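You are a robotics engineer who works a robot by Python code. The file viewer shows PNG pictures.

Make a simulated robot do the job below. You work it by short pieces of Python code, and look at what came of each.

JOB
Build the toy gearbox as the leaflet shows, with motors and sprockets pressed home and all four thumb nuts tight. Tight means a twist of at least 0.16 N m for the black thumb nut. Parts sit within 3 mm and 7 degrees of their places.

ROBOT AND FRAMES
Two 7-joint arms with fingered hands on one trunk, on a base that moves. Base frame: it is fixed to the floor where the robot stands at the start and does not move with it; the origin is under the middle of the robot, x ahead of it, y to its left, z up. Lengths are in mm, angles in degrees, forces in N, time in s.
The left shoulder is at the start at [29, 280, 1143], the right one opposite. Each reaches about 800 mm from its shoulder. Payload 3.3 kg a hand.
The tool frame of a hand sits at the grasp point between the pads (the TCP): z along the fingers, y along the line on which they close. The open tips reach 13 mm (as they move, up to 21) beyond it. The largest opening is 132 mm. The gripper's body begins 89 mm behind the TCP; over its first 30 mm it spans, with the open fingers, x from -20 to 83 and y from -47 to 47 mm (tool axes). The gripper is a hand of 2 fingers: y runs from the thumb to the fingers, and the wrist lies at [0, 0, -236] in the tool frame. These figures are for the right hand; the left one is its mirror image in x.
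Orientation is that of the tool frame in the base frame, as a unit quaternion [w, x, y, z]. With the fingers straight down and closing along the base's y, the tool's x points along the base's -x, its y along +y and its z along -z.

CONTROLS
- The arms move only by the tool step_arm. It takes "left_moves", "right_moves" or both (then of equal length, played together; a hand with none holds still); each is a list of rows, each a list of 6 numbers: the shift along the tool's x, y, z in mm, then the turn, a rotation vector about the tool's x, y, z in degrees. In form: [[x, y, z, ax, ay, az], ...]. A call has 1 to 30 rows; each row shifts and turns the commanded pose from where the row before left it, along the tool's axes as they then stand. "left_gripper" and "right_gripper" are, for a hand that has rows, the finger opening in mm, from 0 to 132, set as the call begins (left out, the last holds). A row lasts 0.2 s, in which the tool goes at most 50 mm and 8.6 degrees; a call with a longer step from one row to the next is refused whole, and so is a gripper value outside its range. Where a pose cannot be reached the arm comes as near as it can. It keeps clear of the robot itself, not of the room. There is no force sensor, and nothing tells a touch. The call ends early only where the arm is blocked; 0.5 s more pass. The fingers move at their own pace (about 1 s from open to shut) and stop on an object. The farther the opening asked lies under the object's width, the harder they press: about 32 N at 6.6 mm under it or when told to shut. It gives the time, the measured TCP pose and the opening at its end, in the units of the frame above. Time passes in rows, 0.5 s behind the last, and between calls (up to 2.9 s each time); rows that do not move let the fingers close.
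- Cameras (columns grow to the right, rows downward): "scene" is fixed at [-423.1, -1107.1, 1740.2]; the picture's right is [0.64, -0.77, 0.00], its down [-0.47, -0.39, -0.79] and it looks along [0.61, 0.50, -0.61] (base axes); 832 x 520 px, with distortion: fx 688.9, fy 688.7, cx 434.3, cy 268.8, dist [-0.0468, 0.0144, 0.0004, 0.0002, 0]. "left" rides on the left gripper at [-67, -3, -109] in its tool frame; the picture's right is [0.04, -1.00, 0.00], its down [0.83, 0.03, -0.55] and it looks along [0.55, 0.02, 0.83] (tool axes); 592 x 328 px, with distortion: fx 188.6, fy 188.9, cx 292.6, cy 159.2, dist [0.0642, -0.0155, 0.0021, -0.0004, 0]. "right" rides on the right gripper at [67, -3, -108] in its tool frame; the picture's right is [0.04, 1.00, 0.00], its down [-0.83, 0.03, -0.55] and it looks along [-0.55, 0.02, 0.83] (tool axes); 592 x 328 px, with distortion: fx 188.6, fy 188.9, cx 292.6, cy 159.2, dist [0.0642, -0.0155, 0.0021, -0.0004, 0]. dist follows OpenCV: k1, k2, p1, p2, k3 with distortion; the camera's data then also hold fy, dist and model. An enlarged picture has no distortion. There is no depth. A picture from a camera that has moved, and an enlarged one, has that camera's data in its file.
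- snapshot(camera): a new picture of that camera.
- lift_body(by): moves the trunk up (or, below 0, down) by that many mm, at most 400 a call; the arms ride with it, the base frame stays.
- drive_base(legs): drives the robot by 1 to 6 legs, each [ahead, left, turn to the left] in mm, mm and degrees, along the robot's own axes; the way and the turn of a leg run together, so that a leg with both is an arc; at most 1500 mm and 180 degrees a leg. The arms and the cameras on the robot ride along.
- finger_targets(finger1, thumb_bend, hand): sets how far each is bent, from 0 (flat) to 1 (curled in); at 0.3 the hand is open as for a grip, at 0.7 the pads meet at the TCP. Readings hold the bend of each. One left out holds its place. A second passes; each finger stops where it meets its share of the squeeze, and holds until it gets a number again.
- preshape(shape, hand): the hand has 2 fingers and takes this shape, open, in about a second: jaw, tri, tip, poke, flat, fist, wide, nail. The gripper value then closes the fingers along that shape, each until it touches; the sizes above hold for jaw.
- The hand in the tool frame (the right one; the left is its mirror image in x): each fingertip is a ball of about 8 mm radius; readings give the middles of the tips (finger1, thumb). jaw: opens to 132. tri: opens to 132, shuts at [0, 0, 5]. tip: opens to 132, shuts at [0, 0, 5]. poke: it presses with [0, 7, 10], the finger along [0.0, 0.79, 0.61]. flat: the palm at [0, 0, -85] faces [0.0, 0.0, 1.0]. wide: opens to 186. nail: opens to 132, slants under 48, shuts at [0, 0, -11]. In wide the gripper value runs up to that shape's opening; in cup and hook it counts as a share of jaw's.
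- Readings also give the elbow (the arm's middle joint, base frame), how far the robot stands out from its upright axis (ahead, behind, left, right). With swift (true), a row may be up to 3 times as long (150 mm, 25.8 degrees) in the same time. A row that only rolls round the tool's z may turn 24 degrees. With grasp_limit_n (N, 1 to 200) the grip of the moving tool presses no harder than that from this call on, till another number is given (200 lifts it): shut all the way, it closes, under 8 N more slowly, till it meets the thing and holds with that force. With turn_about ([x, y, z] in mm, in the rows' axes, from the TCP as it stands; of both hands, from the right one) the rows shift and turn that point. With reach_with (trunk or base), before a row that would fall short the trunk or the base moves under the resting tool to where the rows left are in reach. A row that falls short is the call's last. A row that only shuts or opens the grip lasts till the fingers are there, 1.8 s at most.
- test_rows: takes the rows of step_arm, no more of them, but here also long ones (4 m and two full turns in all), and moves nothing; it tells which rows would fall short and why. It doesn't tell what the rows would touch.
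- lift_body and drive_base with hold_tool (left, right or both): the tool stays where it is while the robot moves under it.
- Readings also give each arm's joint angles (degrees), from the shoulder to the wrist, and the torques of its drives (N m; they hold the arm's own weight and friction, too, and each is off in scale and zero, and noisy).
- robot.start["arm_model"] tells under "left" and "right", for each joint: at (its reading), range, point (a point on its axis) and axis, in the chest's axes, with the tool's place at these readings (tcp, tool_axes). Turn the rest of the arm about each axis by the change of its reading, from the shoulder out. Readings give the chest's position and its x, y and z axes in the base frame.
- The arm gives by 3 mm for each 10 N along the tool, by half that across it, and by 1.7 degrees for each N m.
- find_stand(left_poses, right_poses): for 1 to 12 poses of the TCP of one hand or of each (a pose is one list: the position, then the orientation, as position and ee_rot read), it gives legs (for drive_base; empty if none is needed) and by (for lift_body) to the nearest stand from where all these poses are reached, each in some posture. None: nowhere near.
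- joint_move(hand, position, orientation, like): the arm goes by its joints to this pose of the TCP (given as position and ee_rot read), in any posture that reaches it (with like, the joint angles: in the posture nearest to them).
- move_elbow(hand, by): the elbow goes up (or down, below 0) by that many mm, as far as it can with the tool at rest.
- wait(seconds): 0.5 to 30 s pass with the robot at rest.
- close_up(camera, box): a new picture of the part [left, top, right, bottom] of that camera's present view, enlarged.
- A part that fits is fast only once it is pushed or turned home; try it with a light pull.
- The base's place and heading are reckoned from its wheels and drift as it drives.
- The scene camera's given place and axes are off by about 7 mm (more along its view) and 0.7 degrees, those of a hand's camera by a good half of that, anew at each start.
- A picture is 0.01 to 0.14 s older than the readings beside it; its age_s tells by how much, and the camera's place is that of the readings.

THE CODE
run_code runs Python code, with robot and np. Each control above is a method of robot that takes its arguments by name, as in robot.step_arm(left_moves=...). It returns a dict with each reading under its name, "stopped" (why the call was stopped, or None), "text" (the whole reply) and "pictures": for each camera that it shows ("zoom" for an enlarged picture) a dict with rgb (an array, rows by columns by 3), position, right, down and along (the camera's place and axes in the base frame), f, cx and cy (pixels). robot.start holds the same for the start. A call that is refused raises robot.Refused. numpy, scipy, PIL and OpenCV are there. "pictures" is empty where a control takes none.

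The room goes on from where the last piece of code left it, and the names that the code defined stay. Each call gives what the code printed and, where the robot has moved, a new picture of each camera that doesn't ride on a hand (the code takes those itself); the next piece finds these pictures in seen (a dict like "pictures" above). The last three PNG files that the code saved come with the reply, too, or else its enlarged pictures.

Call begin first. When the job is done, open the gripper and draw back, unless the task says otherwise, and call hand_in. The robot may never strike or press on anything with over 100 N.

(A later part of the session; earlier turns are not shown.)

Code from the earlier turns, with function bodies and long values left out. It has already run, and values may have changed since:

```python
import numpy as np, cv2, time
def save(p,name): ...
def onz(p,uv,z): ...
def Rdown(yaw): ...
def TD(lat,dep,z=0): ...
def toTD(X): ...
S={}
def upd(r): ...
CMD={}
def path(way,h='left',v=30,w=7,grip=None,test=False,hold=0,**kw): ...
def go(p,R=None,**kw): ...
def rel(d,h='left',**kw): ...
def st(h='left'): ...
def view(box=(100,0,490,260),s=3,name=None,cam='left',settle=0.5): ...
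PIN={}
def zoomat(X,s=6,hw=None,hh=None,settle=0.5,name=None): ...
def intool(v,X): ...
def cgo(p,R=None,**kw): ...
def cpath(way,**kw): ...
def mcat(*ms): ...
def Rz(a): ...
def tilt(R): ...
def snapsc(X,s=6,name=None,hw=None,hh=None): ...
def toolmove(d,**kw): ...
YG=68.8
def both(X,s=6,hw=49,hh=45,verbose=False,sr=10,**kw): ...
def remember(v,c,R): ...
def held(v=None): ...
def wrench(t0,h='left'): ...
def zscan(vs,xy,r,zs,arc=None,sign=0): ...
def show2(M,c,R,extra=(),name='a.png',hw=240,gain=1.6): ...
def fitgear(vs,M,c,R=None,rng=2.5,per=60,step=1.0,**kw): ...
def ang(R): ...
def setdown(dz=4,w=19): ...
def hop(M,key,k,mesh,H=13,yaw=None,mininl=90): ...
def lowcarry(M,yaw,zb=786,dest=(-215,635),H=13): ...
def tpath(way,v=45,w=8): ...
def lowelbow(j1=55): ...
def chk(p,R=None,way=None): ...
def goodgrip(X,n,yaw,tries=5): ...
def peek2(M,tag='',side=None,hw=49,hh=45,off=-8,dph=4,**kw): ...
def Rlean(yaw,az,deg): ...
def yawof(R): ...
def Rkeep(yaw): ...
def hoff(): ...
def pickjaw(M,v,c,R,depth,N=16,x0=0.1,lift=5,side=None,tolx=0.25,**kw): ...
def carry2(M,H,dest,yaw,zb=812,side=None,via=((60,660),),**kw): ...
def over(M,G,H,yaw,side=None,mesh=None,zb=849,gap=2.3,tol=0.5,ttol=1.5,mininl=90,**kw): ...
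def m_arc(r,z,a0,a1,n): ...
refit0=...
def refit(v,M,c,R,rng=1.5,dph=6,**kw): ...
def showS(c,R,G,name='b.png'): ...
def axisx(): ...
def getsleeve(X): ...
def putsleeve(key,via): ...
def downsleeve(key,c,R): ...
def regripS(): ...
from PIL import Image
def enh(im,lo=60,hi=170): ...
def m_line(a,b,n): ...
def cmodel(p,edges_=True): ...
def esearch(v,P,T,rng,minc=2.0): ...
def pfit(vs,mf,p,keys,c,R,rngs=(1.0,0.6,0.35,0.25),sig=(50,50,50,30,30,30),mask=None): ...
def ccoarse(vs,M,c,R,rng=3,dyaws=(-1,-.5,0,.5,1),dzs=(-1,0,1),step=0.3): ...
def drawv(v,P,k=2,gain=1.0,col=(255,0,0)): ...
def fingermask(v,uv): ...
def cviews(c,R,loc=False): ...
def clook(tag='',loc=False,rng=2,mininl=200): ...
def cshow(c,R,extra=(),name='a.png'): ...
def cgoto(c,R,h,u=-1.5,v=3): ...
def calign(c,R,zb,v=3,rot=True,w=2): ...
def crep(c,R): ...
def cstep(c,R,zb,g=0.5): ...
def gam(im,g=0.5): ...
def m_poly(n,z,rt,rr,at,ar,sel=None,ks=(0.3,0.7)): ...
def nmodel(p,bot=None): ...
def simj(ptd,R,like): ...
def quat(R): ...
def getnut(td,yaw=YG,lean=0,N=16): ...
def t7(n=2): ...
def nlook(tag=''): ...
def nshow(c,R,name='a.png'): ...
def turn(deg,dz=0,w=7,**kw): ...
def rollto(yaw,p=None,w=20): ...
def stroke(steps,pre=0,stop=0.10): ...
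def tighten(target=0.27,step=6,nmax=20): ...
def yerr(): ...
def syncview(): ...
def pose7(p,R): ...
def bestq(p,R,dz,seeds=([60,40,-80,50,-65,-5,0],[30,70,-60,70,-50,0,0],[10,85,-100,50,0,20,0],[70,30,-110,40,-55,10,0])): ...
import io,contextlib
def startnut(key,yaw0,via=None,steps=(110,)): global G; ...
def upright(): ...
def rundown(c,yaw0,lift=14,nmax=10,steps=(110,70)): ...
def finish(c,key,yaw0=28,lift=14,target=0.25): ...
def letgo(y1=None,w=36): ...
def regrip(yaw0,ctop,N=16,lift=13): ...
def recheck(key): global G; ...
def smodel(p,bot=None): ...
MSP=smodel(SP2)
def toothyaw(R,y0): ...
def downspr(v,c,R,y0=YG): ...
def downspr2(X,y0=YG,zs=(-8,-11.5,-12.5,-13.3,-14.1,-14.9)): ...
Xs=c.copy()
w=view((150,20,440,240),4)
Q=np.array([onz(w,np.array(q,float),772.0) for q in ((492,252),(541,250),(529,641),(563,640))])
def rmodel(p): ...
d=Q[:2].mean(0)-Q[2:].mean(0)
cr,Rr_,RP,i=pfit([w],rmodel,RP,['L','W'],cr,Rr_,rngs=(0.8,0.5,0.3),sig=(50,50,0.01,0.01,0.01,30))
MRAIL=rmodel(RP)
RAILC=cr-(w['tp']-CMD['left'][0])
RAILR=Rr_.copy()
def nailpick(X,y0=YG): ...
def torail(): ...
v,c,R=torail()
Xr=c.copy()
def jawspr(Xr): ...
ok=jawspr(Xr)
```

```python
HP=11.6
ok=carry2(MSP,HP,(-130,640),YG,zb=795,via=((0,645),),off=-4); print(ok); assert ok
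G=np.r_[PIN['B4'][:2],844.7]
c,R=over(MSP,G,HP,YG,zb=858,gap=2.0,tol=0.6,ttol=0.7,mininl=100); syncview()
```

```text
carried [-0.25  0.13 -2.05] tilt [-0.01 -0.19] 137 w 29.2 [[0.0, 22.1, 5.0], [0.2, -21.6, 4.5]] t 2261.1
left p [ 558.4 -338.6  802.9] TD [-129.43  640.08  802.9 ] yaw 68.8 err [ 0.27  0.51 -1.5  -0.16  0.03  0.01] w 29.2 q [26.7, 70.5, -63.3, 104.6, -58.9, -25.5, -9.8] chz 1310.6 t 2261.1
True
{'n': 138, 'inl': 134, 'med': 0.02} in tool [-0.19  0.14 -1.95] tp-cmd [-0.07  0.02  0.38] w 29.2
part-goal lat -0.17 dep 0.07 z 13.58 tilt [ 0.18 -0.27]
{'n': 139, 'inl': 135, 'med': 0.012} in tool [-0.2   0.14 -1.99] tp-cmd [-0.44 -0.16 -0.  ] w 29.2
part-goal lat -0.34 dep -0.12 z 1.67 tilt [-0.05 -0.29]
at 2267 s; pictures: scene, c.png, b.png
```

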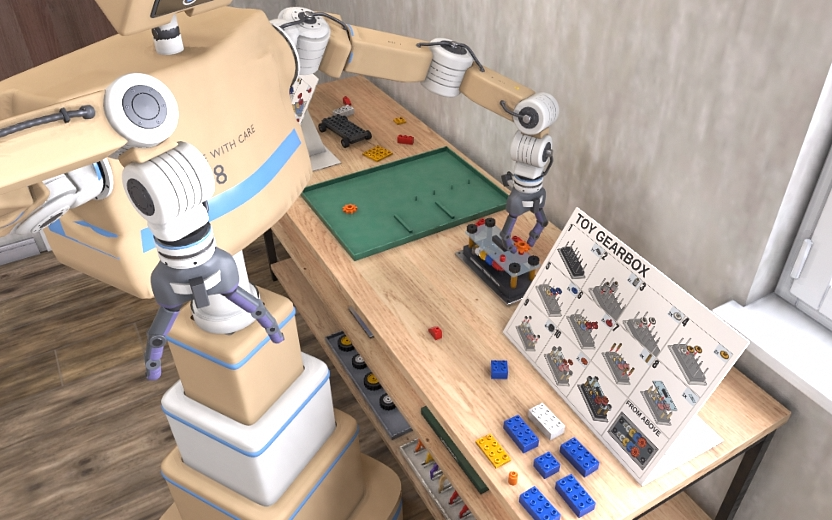

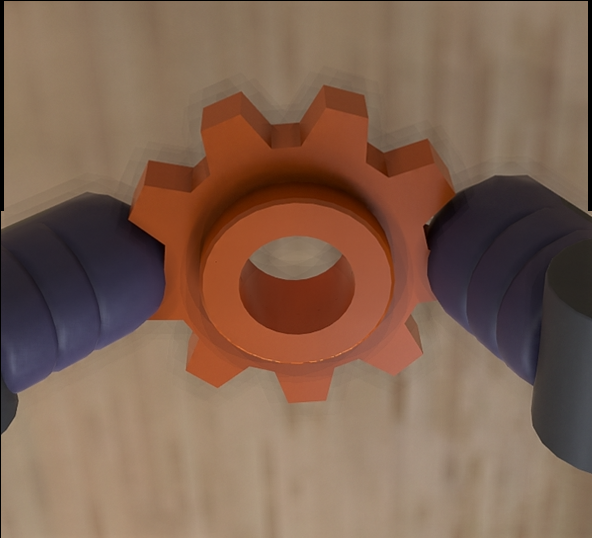

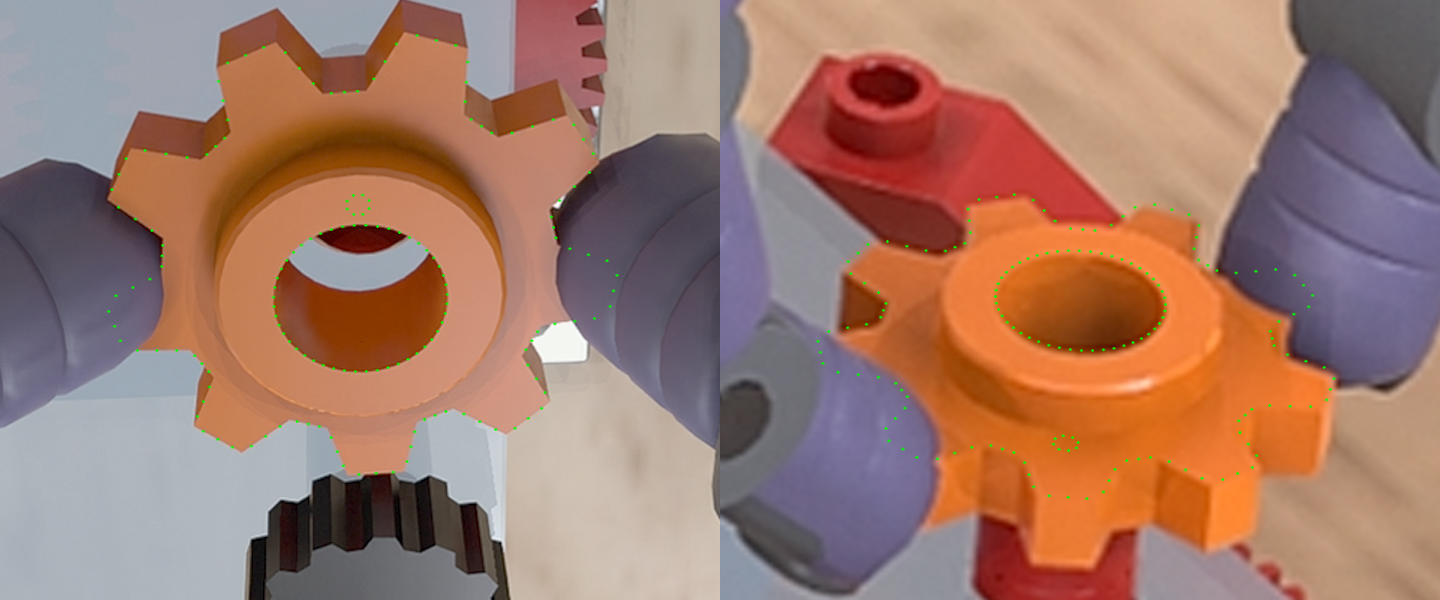

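```python
def slook(tag='',X=None):
    w,z=both((held()[0] if X is None else X)+[0,0,-4],6,49,42)
    if X is None: c,R,i=refit0(z,MSP,*held(z),2.5,4)
    else: c,R,i=fitgear([z],MSP,X,rng=3,per=40,step=1.5)
    S['tp']=z['tp']; S['wz']=(w,z,None)
    if i['inl']>80: remember(z,c,R)
    print(tag,'top %.2f'%c[2],'xy',toTD(c-G)[:2],'tilt',tilt(R),'intool',intool(z,c),'tp-cmd',toTD(z['tp']-CMD['left'][0]),'w',S['left_grip_width'],i['inl']); return c,R,i
def sshow(c,R,name='a.png'):
    S['wz']=(S['wz'][0],S['wz'][1],snapsc(c)); show2(MSP,c,R,name=name,gain=1.3,hw=270)
def sdown(c,R,dzs=(2.5,1.5,1.5,1.5,1.5,1.5,1.2)):
    tq=list(S['left_joint torques']); h0=c[2]-CMD['left'][0][2]
    for k,dz in enumerate(dzs):
        off=G[:2]-(c+R@[0,0,-8])[:2]; rel(np.r_[off*0.5,-dz],v=1.5); c,R,i=slook('dn%d'%k); give=c[2]-CMD['left'][0][2]-h0; print('    give %.2f'%give,wrench(tq))
        assert i['inl']>90 and np.abs(tilt(R)).max()<4
        if give>1.3: break
    return c,R
c,R=sdown(c,R); sshow(c,R)
```

```text
dn0 top 855.71 xy [ 0.02 -0.53] tilt [-0.15 -0.26] intool [-0.22  0.14 -2.04] tp-cmd [ 0.19 -0.42  0.2 ] w 29.2 135
    give 0.24 [-0.08 -0.02 -0.6 ]
dn1 top 853.88 xy [-0.06 -0.12] tilt [-0.24 -0.3 ] intool [-0.18  0.13 -1.97] tp-cmd [ 0.16 -0.25 -0.07] w 29.2 138
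    give -0.09 [ 0.09  0.08 -0.42]
dn2 top 852.86 xy [-0.2   0.18] tilt [-0.12 -0.27] intool [-0.2   0.14 -2.  ] tp-cmd [-0.01  0.01  0.39] w 29.2 138
    give 0.39 [-0.15  0.11  0.27]
dn3 top 851.54 xy [-0.59 -0.5 ] tilt [-1.62 -0.31] intool [-0.09  0.11 -2.02] tp-cmd [-0.39 -0.59  0.55] w 29.2 137
    give 0.58 [ 0.64  0.42 -0.06]
dn4 top 849.84 xy [-0.49 -0.15] tilt [-0.32 -0.3 ] intool [-0.17  0.14 -1.96] tp-cmd [-0.55 -0.44  0.41] w 29.2 137
    give 0.38 [ 0.01 -0.3  -0.3 ]
dn5 top 848.54 xy [ 0.15 -0.32] tilt [-0.18 -0.26] intool [-0.19  0.13 -2.  ] tp-cmd [-0.16 -0.67  0.57] w 29.2 136
    give 0.57 [-0.21  0.02 -0.03]
dn6 top 848.32 xy [-0.17 -0.4 ] tilt [-1.06 -0.31] intool [-0.12  0.12 -2.02] tp-cmd [-0.32 -0.91  1.52] w 29.3 138
    give 1.55 [-0.06 -0.06  2.08]
at 2275 s; pictures: scene, a.png
```

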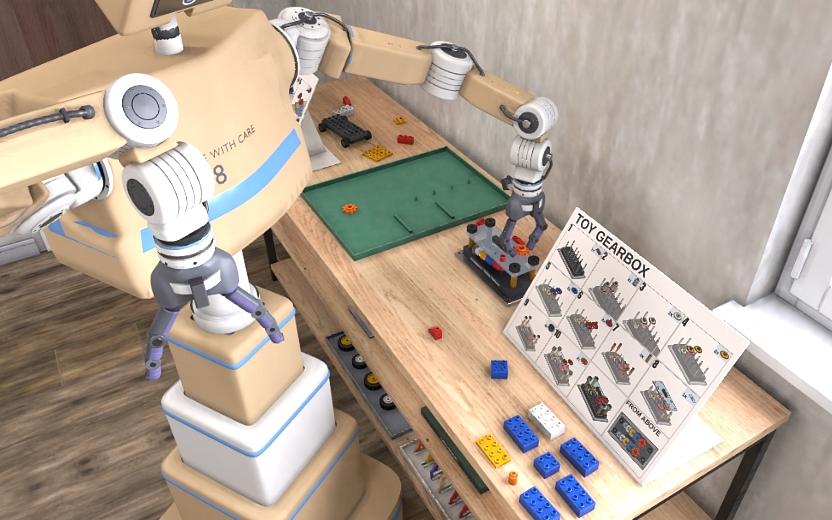

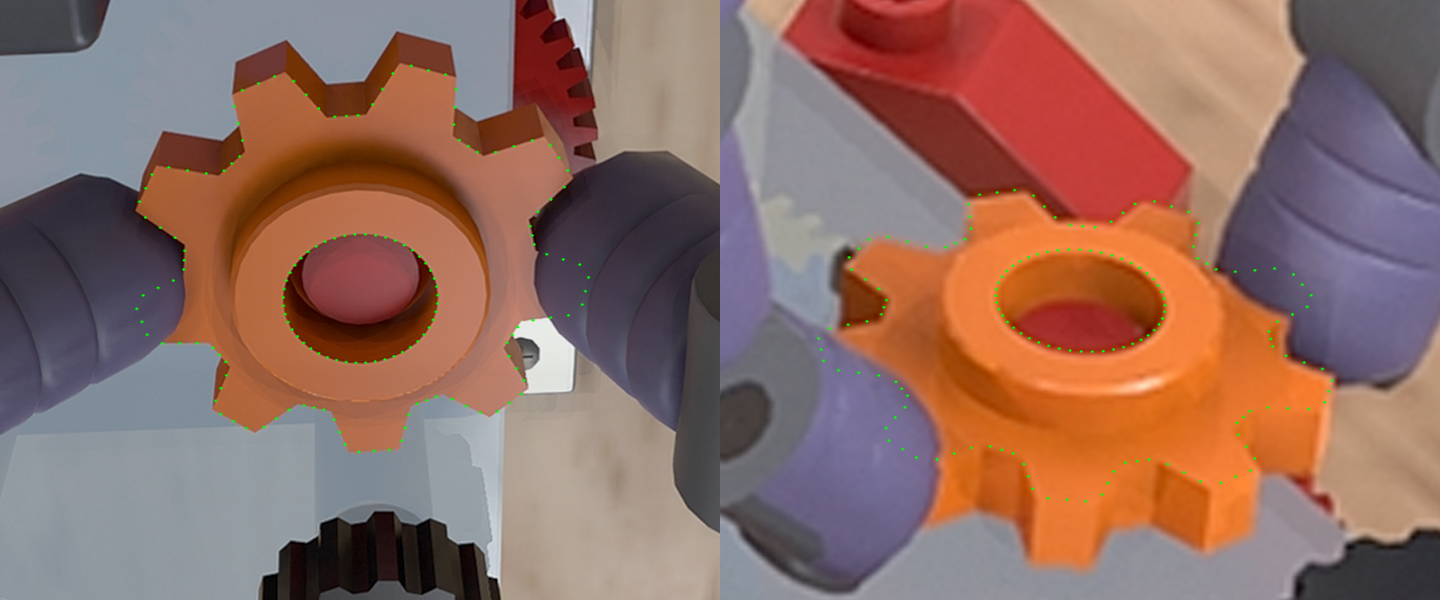

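```python
rel([0,0,0.8],v=1); toolmove([0,0,0],grip=39); rel([0,0,8],v=3); rel([0,0,16],v=8)
c,R,i=slook('rest',X=np.r_[G[:2],847.5]); syncview(); sshow(c,R)
z=S['wz'][1]; print(zscan([z],c[:2],4.78,np.arange(842,848,0.1)))
```

```text
rest top 846.08 xy [0.29 0.37] tilt [-0.22 -0.01] intool [-1.01 -0.35 24.25] tp-cmd [-0.63 -0.61  0.76] w 39.0 144
(np.float64(844.6000000000006), np.float32(54.248203), np.float32(14.912344))
at 2279 s; pictures: scene, a.png
```

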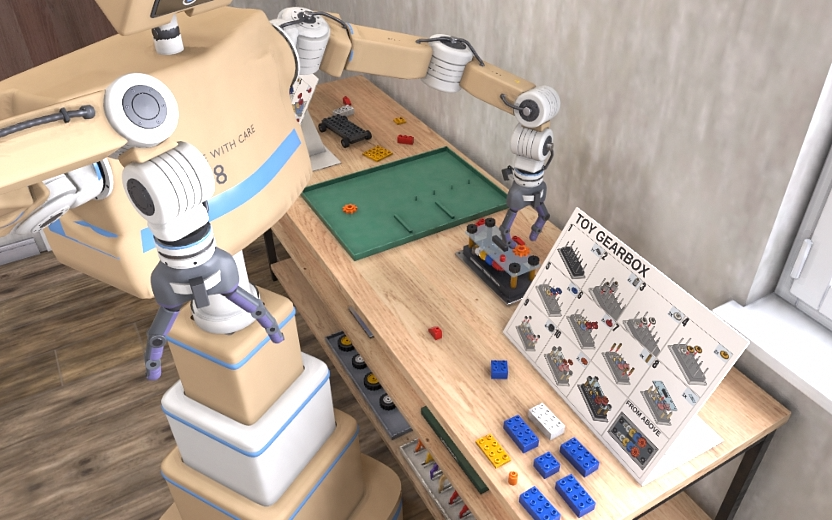

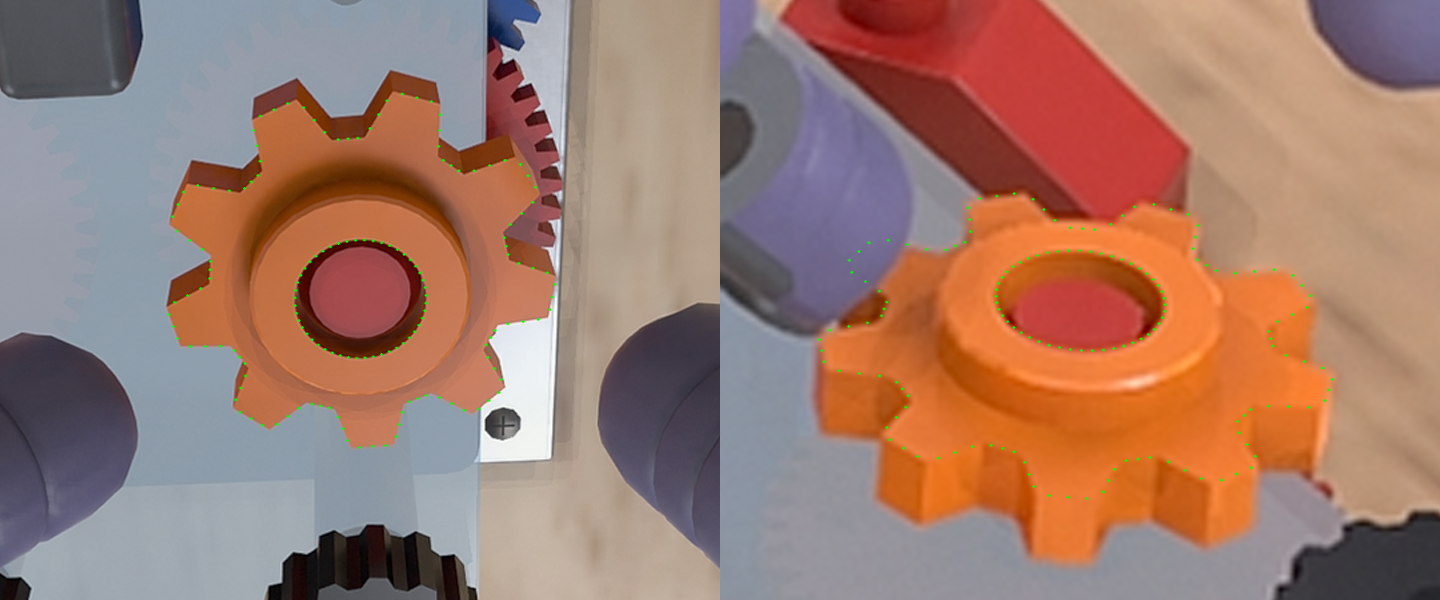

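```python
def spress(c,fmax=36):
    toolmove([0,0,0],grip=0,grasp_limit_n=40); upd(robot.wait(seconds=0.5)); print(S['left_fingertips'])
    cgo(np.r_[c[:2],c[2]+15],v=3); w,z=both(c); off=z['tp']-CMD['left'][0]; CMD['left']=(z['tp'].copy(),z['tR'].copy())
    go(np.r_[c[:2],c[2]+13.5],Rdown(YG),v=1.5); upd(robot.wait(seconds=0.5)); tq=list(S['left_joint torques']); S['held']=(np.array([0,0,13.]),Rdown(YG).T@R)
    z0=c[2]+11.6
    for d in (1,3,5,7,9,11,12.5,14,15.5,17):
        go(np.r_[c[:2],z0-d],v=1.2); F=wrench(tq)
        with contextlib.redirect_stdout(io.StringIO()):
            w,z=both(c+[0,0,-4],6,49,42); c2,R2,i=refit0(z,MSP,c,R,2.0,4)
        print('d %.1f F'%d,F,'tcp %.1f'%z['tp'][2],'spr top %.2f'%c2[2],toTD(c2-G)[:2],tilt(R2),i['inl'],'tcp xy',toTD(z['tp']-G)[:2],S['left_fingertips'])
        if F[2]>fmax or np.hypot(*(z['tp']-G)[:2])>3.5: break
    S['wz']=(w,z,None); sshow(c2,R2,'b.png'); upd(robot.wait(seconds=0.5))
    go(np.r_[c[:2],z0+3],v=3); rel([0,0,14],v=6); toolmove([0,0,0],grip=39)
    c3,R3,i=slook('after',X=c); syncview(); sshow(c3,R3); print(zscan([S['wz'][1]],c3[:2],4.78,np.arange(842,848,0.1))); return c3,R3
c,R=spress(c)
```

```text
[[0.1, 5.7, 4.6], [0.1, -2.8, 2.7]]
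d 1.0 F [0.79 0.32 6.22] tcp 858.6 spr top 846.07 [0.2  0.12] [-0.43 -0.4 ] 68 tcp xy [0.18 0.26] [[0.1, 5.7, 4.6], [0.1, -2.8, 2.7]]
d 3.0 F [0.74 0.35 9.41] tcp 858.4 spr top 846.09 [-0.2   0.25] [-0.59 -0.12] 71 tcp xy [-0.26  0.62] [[0.1, 5.7, 4.6], [0.1, -2.8, 2.7]]
d 5.0 F [ 2.06  1.42 14.26] tcp 858.3 spr top 846.11 [-0.31  0.23] [-0.44  0.04] 72 tcp xy [-0.43  0.68] [[0.1, 5.7, 4.6], [0.1, -2.8, 2.7]]
d 7.0 F [ 2.58  2.02 20.01] tcp 858.2 spr top 846.02 [-0.34  0.08] [-0.81 -0.22] 71 tcp xy [-0.47  0.53] [[0.1, 5.7, 4.6], [0.1, -2.8, 2.7]]
d 9.0 F [ 3.73  1.04 23.95] tcp 858.0 spr top 845.97 [-0.65  0.25] [-1.33  0.07] 69 tcp xy [-0.82  0.81] [[0.1, 5.7, 4.6], [0.1, -2.8, 2.7]]
d 11.0 F [ 4.18  1.39 29.84] tcp 857.7 spr top 845.79 [-0.98  0.11] [-3.19 -0.53] 68 tcp xy [-1.21  0.41] [[0.1, 5.7, 4.6], [0.1, -2.8, 2.7]]
d 12.5 F [ 4.33  0.44 30.66] tcp 857.6 spr top 845.78 [-1.1   0.38] [-3.27 -0.01] 70 tcp xy [-1.33  0.73] [[0.1, 5.7, 4.6], [0.1, -2.8, 2.7]]
d 14.0 F [ 4.11  0.69 34.54] tcp 857.5 spr top 845.83 [-1.08  0.29] [-3.47 -0.23] 70 tcp xy [-1.34  0.62] [[0.1, 5.7, 4.6], [0.1, -2.8, 2.7]]
d 15.5 F [ 4.37  0.68 36.96] tcp 857.4 spr top 845.74 [-1.1   0.28] [-3.43 -0.23] 70 tcp xy [-1.34  0.63] [[0.1, 5.7, 4.6], [0.1, -2.8, 2.7]]
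after top 846.18 xy [0.5  0.34] tilt [-0.22  0.03] intool [-0.66 -0.21 28.35] tp-cmd [-0.47 -0.2  -0.15] w 38.6 142
(np.float64(844.7000000000006), np.float32(51.97144), np.float32(14.825256))
at 2300 s; pictures: scene, b.png, a.png
```

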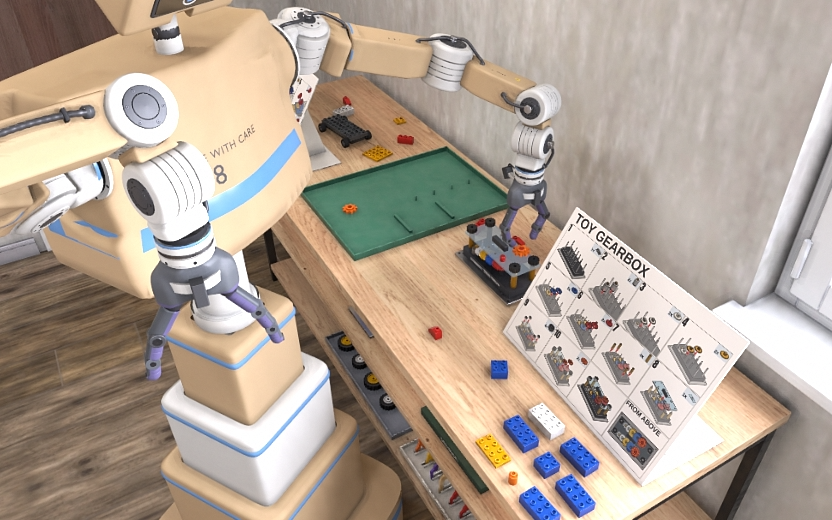

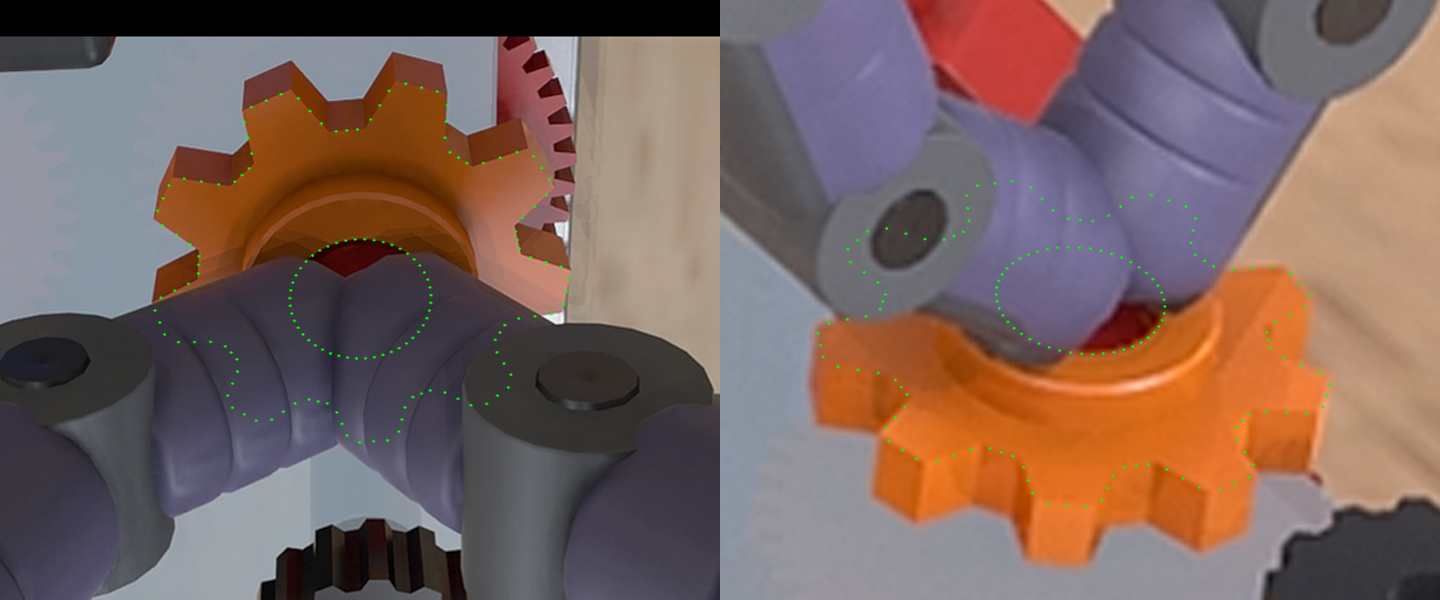

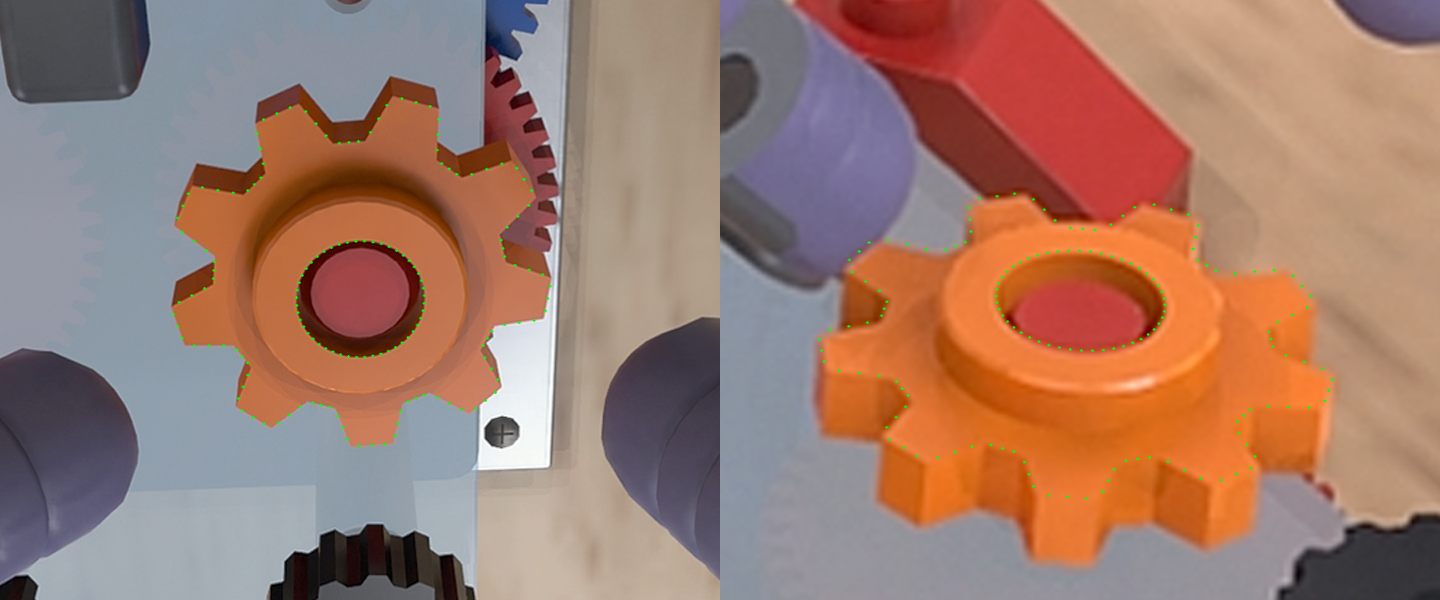

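```python
def shaftgap(z,c,R):
    best=(0,0)
    for dz in np.arange(-9,0.01,0.1):
        s=zscan([z],(c+R@[0,0,dz])[:2],4.78,np.array([c[2]+dz]))[1]
        if s>best[0]: best=(s,dz)
    return round(float(best[1]),2),round(float(best[0]),1)
def spull(c,R,yaw=YG,ups=(1.5,1.5,1.5,1.2)):
    cgo(np.r_[c[:2],c[2]+10],Rdown(yaw),grip=38,v=5); c,R,i=slook('above',X=c); syncview()
    go(c+[0,0,2.2],v=3); c,R,i=slook('near',X=c); tq=list(S['left_joint torques'])
    toolmove(S['held'][0]-[0.2,-0.2,0.9],v=1); c,R,i=slook('down',X=c); print(wrench(tq),shaftgap(S['wz'][1],c,R)); c0=c.copy()
    toolmove([0,0,0],grip=0,grasp_limit_n=10); upd(robot.wait(seconds=0.5)); c,R,i=slook('closed'); tq=list(S['left_joint torques']); tot=0
    for u in ups:
        rel([0,0,u],v=1.5); tot+=u; c,R,i=slook('up %.1f'%tot); F=wrench(tq); print('     shaft below top',shaftgap(S['wz'][1],c,R),'F',F)
        if F[2]<-3 or S['held'][0][2]>2.5: break
    S['wz']=(S['wz'][0],S['wz'][1],None); sshow(c,R,'b.png')
    rel([0,0,-max(0,min(tot,c[2]-c0[2]+0.3))],v=1.5); toolmove([0,0,0],grip=39); rel([0,0,8],v=3); rel([0,0,14],v=8)
    c,R,i=slook('rest',X=c0); syncview(); print(shaftgap(S['wz'][1],c,R)); sshow(c,R); return c,R
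c,R=spull(c,R)
```

```text
above top 846.15 xy [0.46 0.32] tilt [-0.17 -0.07] intool [0.45 0.1  9.61] tp-cmd [ 0.41  0.12 -0.42] w 37.8 149
near top 846.17 xy [0.45 0.32] tilt [-0.06 -0.01] intool [-0.3  -0.04  2.28] tp-cmd [-0.31 -0.04  0.09] w 37.8 151
down top 846.22 xy [0.5  0.26] tilt [-0.1  -0.05] intool [ 0.06 -0.3   1.04] tp-cmd [-0.4  -0.2   0.29] w 37.8 151
[0.48 0.07 0.83] (-1.5, 63.4)
closed top 846.47 xy [ 0.54 -0.67] tilt [-0.03 -3.02] intool [0.01 0.63 0.78] tp-cmd [-0.43 -0.21  0.28] w 31.7 134
up 1.5 top 847.48 xy [ 0.78 -0.82] tilt [ 0.78 -3.41] intool [-0.03  0.64  0.85] tp-cmd [-0.24 -0.34 -0.14] w 31.7 134
     shaft below top (-1.5, 44.4) F [0.13 0.11 0.1 ]
up 3.0 top 849.54 xy [ 0.52 -0.34] tilt [ 0.04 -2.5 ] intool [-0.01  0.59  0.94] tp-cmd [-0.48  0.08  0.51] w 31.7 134
     shaft below top (-1.4, 51.0) F [ 0.36 -0.57  0.25]
up 4.5 top 850.31 xy [ 0.6  -0.52] tilt [-0.14 -2.85] intool [0.05 0.57 1.13] tp-cmd [-0.33 -0.12 -0.04] w 31.4 135
     shaft below top (-1.5, 49.3) F [-0.14 -0.03 -0.29]
up 5.7 top 850.41 xy [ 0.65 -0.44] tilt [-0.06 -2.28] intool [0.17 0.33 1.68] tp-cmd [-0.15 -0.26 -0.59] w 31.5 133
     shaft below top (-1.4, 51.8) F [-0.65  0.38 -1.38]
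rest top 846.15 xy [0.29 0.67] tilt [-0.16 -0.07] intool [ 0.15 -0.81 23.78] tp-cmd [-0.52 -0.25 -0.24] w 39.1 143
(-1.5, 53.9)
at 2314 s; pictures: scene, b.png, a.png
```

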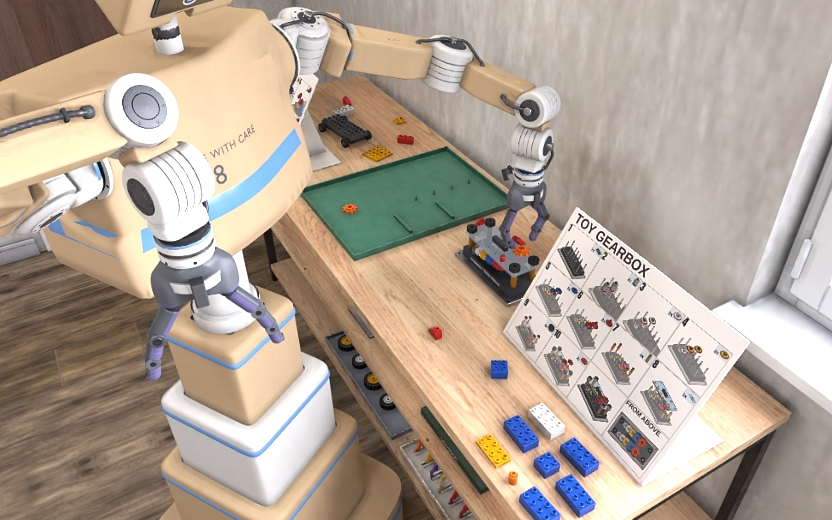

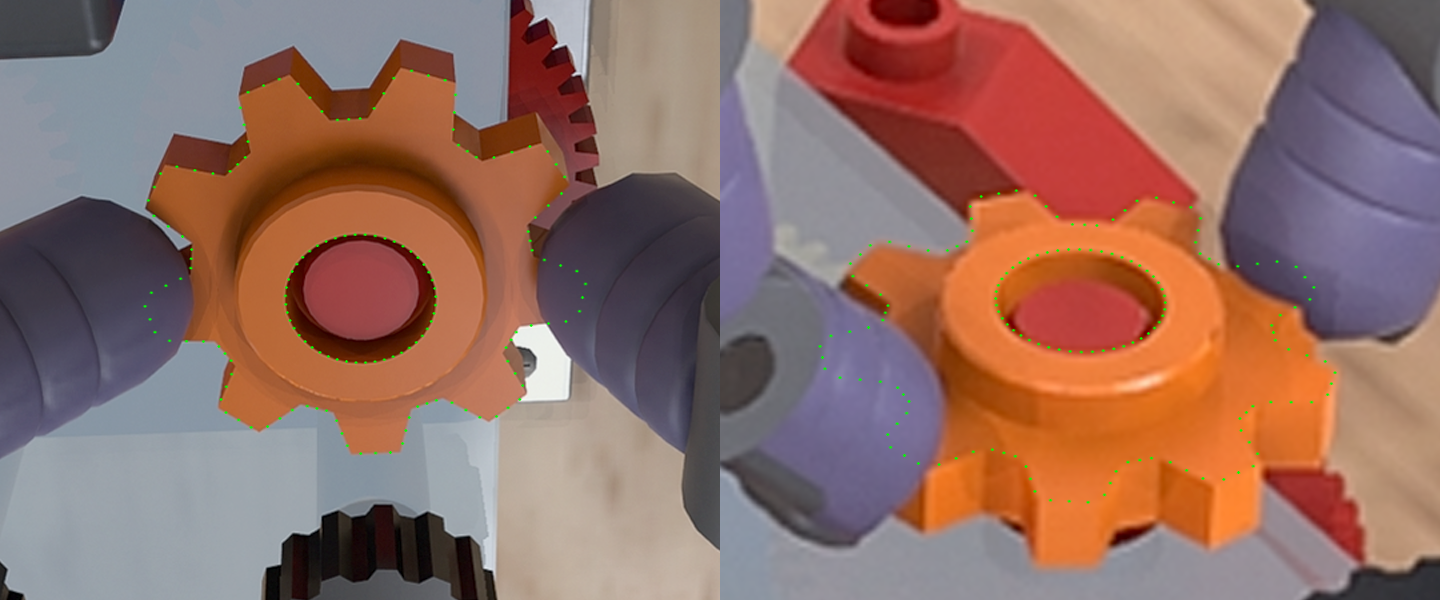

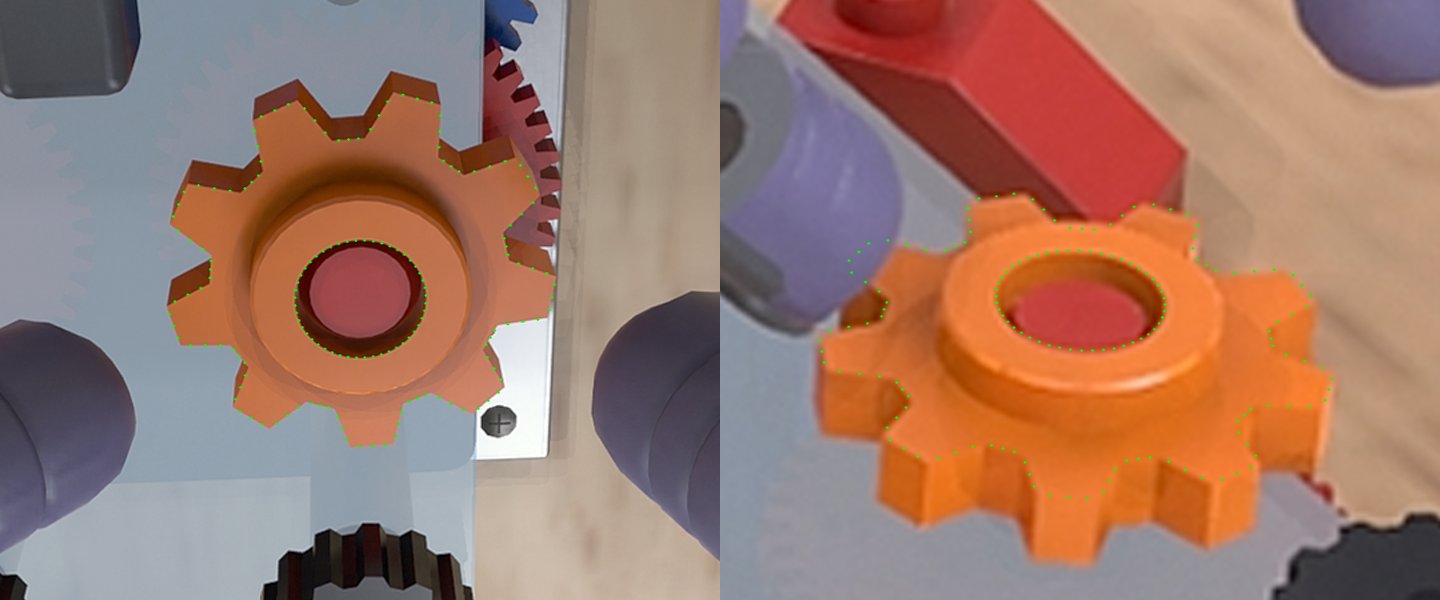

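```python
SPR={'B4':(c.copy(),R.copy())}
rel([0,0,15],v=10); cgo(TD(-150,720,890),Rdown(YG)); lowelbow()
cpath([(TD(0,690,880),Rdown(YG)),(TD(70,660,850),Rdown(YG))]); upd(robot.preshape(shape='nail',hand='left')); toolmove([0,0,0],grip=44); upd(robot.wait(seconds=0.5))
cgo(TD(70,652,798),v=12); st()
w=view((150,20,440,240),4); cr,Rr_=ccoarse([w],MRAIL,TD(65.5,649.5,772),RAILR,rng=3,dyaws=(-.5,0,.5),dzs=(0,))
cr,Rr_,_,i=pfit([w],lambda p:MRAIL,{},[],cr,Rr_,rngs=(0.5,0.3),sig=(50,50,0.01,0.01,0.01,30)); print(toTD(cr),ang(Rr_),i,'tp-cmd',toTD(w['tp']-CMD['left'][0]))
RAILC=cr-(w['tp']-CMD['left'][0]); RAILR=Rr_.copy(); print(toTD(RAILC))
Image.fromarray(drawv(w,[MRAIL[0]@Rr_.T+cr],k=2,gain=1.4)[400:1400,800:1400]).save('a.png')
X=TD(194,565.4,777); cgo(X+[0,0,22],Rdown(YG),v=20); st()
v=zoomat(X+[0,0,-4],6,49,45); c,R,i=fitgear([v],MSP,X,rng=5,per=40,step=1.5); print(toTD(c),tilt(R),i); Xs=c.copy(); save(v,'b.png')
```

```text
left p [ 627.8 -382.7  891.4] TD [-147.42  720.32  891.4 ] yaw 68.6 err [ 1.18  2.32  1.4   0.06 -0.09 -0.24] w 39.1 q [32.7, 72.2, -43.8, 96.5, -81.6, -16.2, -15.6] chz 1312.0 t 2317.5
left p [ 638.8 -152.6  798.1] TD [ 72.81 652.73 798.1 ] yaw 68.5 err [ 1.63  2.4   0.1   0.06 -0.09 -0.31] w 42.8 q [4.2, 93.3, -83.5, 104.3, -10.6, -10.9, -29.6] chz 1313.9 t 2325.0
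[ 66.51 649.98 772.  ] 69.08863210586156 {'n': 92, 'inl': 55, 'med': 0.069} tp-cmd [ 3.01  1.03 -0.01]
[ 63.5  648.94 772.01]
left p [598.6  -7.3 797.8] TD [195.9  565.68 797.8 ] yaw 68.4 err [ 0.91  1.69 -1.2   0.03 -0.25 -0.4 ] w 42.8 q [-14.8, 88.1, -103.6, 101.7, 29.4, -12.2, -38.2] chz 1312.7 t 2328.2
[192.74 564.28 777.28] [-0.04  0.03] {'n': 156, 'inl': 155, 'med': 0.007}
at 2329 s; pictures: scene, a.png, b.png
```

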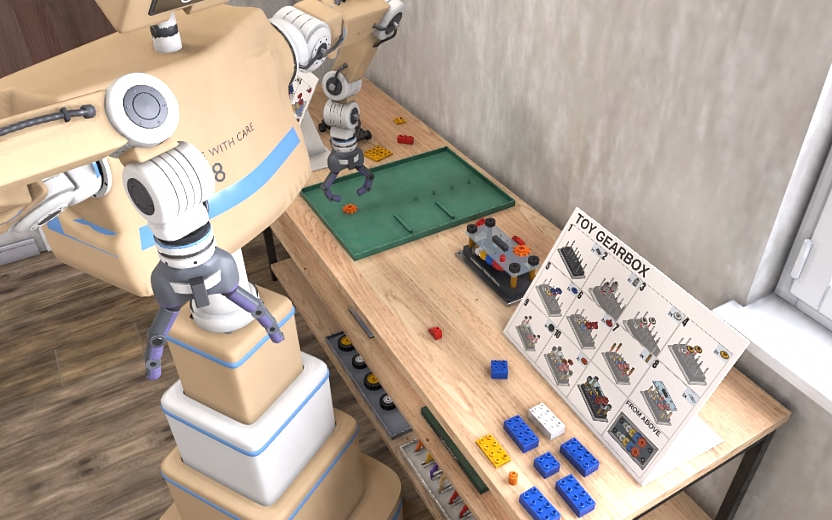

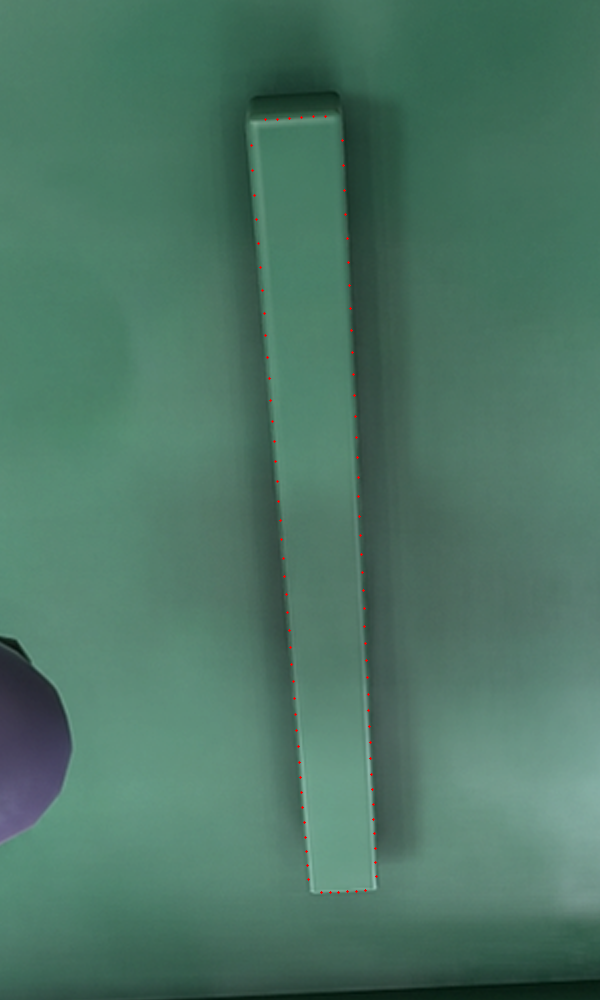

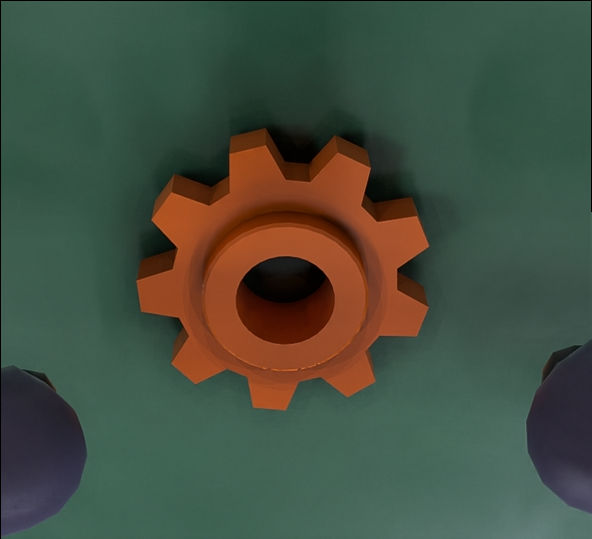

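```python
def railfit(v):
    c0=RAILC+(v['tp']-CMD['left'][0]); c0,R0=ccoarse([v],MRAIL,c0,RAILR,rng=2.4,dyaws=(0,),dzs=(0,),step=0.2)
    return pfit([v],lambda p:MRAIL,{},[],c0,R0,rngs=(0.5,0.3),sig=(3,3,0.01,0.01,0.01,0.3))
def torail():
    p=CMD['left'][0]; T_=RAILC+RAILR@[3,0,0]; z=S['ztop0']+7+4-hoff()[2]; Rn=Rkeep(ang(RAILR)); o=Rn@S['held'][0]
    path([(np.r_[p[:2],z],None)],v=4); v,c,R=peek2(MSP,'lifted',off=-4,rng=3)
    assert abs(S['held'][0][2]+15.8)<1.5 and np.abs(tilt(R)).max()<6
    path([(np.r_[(T_-o)[:2],z],Rn)],v=17,w=5)
    v=zoomat(held()[0]+[0,0,-6],6,49,62); c,R,i=refit(v,MSP,*held(v),rng=3,dph=4); remember(v,c,R)
    cr_,Rr2,_,j=railfit(v)
    b=c+R@[0,0,-11.3]; off=(Rr2.T@(b-cr_)); print('over rail',off,'tilt',tilt(R),i,j,intool(v,c))
    Image.fromarray(drawv(v,[MRAIL[0]@Rr2.T+cr_,MSP[0]@R.T+c],k=1)).save('b.png')
    assert i['inl']>100 and abs(off[1])<4
    gap=CMD['left'][0][2]+hoff()[2]-(S['ztop0']+7); print('gap',gap)
    rel(Rr2@[0,-off[1],0],v=2); rel([0,0,-(gap-0.2)],v=1.5); toolmove([0,0,0],grip=44); rel([0,0,6],v=3); rel([0,0,10],v=6)
    X=np.r_[(cr_+Rr2@[off[0],0,0])[:2],cr_[2]+12.3]
    v=zoomat(X+[0,0,-6],6,49,62); c,R,i=fitgear([v],MSP,X,rng=4,per=40,step=1.5); cr_,Rr2,_,j=railfit(v)
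    print('on rail',Rr2.T@(c-cr_),tilt(R),i); save(v,'a.png'); return v,c,R
v,c,R=nailpick(np.r_[Xs[:2],777]); v,c,R=torail(); Xr=c.copy()
```

```text
[192.65 563.95 776.65] [0.08 0.05] {'n': 155, 'inl': 155, 'med': 0.008}
dn -8.0 [ 0.55 -0.21 -7.41] tilt [-0.07 -0.02] 155 w 42.8 [[-0.1, 30.1, -11.4], [0.1, -30.4, -11.4]] t 2332.5
    F [ 0.63 -0.17 -0.68] cmd z 769.2
dn -11.5 [  0.13  -0.42 -11.72] tilt [-0.04  0.02] 155 w 42.8 [[-0.1, 30.1, -11.4], [0.1, -30.4, -11.4]] t 2333.6
    F [ 0.03 -0.26 -1.22] cmd z 765.1
dn -13.0 [  0.29  -0.19 -13.1 ] tilt [-0.05 -0.03] 156 w 42.8 [[-0.1, 30.1, -11.4], [0.1, -30.4, -11.4]] t 2334.6
    F [0.02 0.05 0.6 ] cmd z 763.9
dn -14.2 [ -0.14  -0.18 -13.8 ] tilt [-0.17 -0.03] 155 w 42.8 [[-0.1, 30.1, -11.4], [0.1, -30.4, -11.4]] t 2335.5
    F [-0.24  0.4   2.07] cmd z 762.8
dn -14.9 [  0.61  -0.86 -15.06] tilt [-0.05 -0.04] 156 w 42.8 [[-0.1, 30.1, -11.4], [0.1, -30.4, -11.4]] t 2336.5
    F [0.08 0.13 1.36] cmd z 761.7
dn [  0.58  -0.89 -15.08] tilt [-0.04 -0.03] 156 w 42.8 [[-0.1, 30.1, -11.4], [0.1, -30.4, -11.4]] t 2337.8
    F [-0.11  0.08  0.17] cmd z 761.0
dn [  0.76  -1.03 -15.54] tilt [ 0.02 -0.05] 156 w 42.8 [[-0.1, 30.1, -11.4], [-0.1, -29.5, -10.6]] t 2339.3
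    F [-0.14 -0.63  2.15] cmd z 760.3
closed [  0.83  -0.93 -16.47] tilt [0.11 1.41] 137 w 30.2 [[-0.1, 21.8, -11.4], [-1.0, -24.5, -11.4]] t 2341.0
lifted [  0.86  -1.13 -15.98] tilt [-0.03  2.69] 138 w 30.0 [[-0.1, 21.8, -11.4], [-1.0, -24.5, -11.4]] t 2342.5
over rail [5.12 4.16 1.83] tilt [-1.36 11.69] {'n': 140, 'inl': 139, 'med': 0.005} {'n': 21, 'inl': 9, 'med': 0.119} [  0.12  -2.31 -13.87]
Traceback (most recent call last):
  File "code205", line 20, in <module>
    v,c,R=nailpick(np.r_[Xs[:2],777]); v,c,R=torail(); Xr=c.copy()
                                             ~~~~~~^^
  File "code205", line 14, in torail
    assert i['inl']>100 and abs(off[1])<4
           ^^^^^^^^^^^^^^^^^^^^^^^^^^^^^^
AssertionError
at 2345 s; pictures: scene, b.png
```

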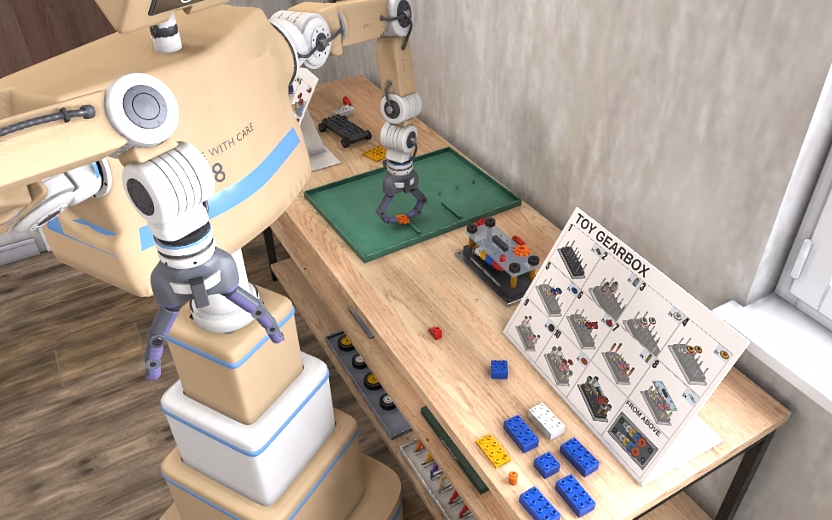

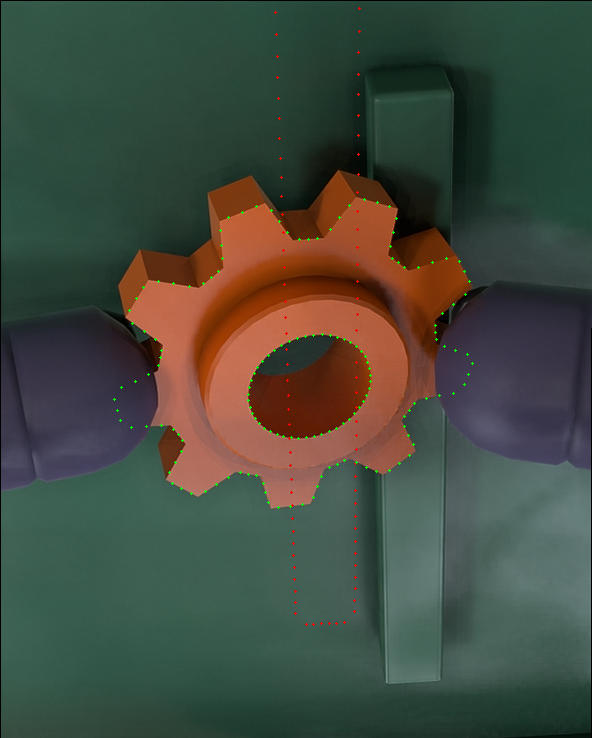

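```python
v=zoomat(held()[0]+[0,0,-6],6,49,62,settle=0); c,R,i=refit(v,MSP,*held(v),rng=3,dph=4); remember(v,c,R); print(intool(v,c),tilt(R),i,S['left_grip_width'])
zr=772+(v['tp']-CMD['left'][0])[2]
Q=np.array([onz(v,np.array(q,float),zr) for q in ((371,97),(453,93),(386,683),(440,681))]); print([toTD(q) for q in Q])
d=Q[:2].mean(0)-Q[2:].mean(0); cr=Q.mean(0); Rr_=Rz(np.degrees(np.arctan2(d[1],d[0]))); print(np.linalg.norm(d),ang(Rr_))
cr,Rr_,_,j=pfit([v],lambda p:MRAIL,{},[],cr,Rr_,rngs=(0.8,0.5,0.3),sig=(5,5,0.01,0.01,0.01,3)); print(toTD(cr),ang(Rr_),j,'part rel rail',Rr_.T@(c+R@[0,0,-11.3]-cr))
Image.fromarray(drawv(v,[MRAIL[0]@Rr_.T+cr,MSP[0]@R.T+c],k=1)).save('b.png')
sc=robot.close_up(camera='scene',box=[374,198,434,238])['pictures']['zoom']['rgb']; Image.fromarray(sc).save('a.png')
```

```text
[  0.12  -2.31 -13.87] [-1.38 11.69] {'n': 140, 'inl': 139, 'med': 0.006} 28.2
[array([ 95.87, 660.66, 773.56]), array([ 95.75, 668.42, 773.56]), array([ 13.85, 662.62, 773.56]), array([ 13.72, 669.87, 773.56])]
82.04652288508255 71.39314590481015
[ 55.07 665.67 773.56] 71.39614691287443 {'n': 36, 'inl': 26, 'med': 0.034} part rel rail [15.34 15.53  1.85]
at 2345 s; pictures: b.png, a.png
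```

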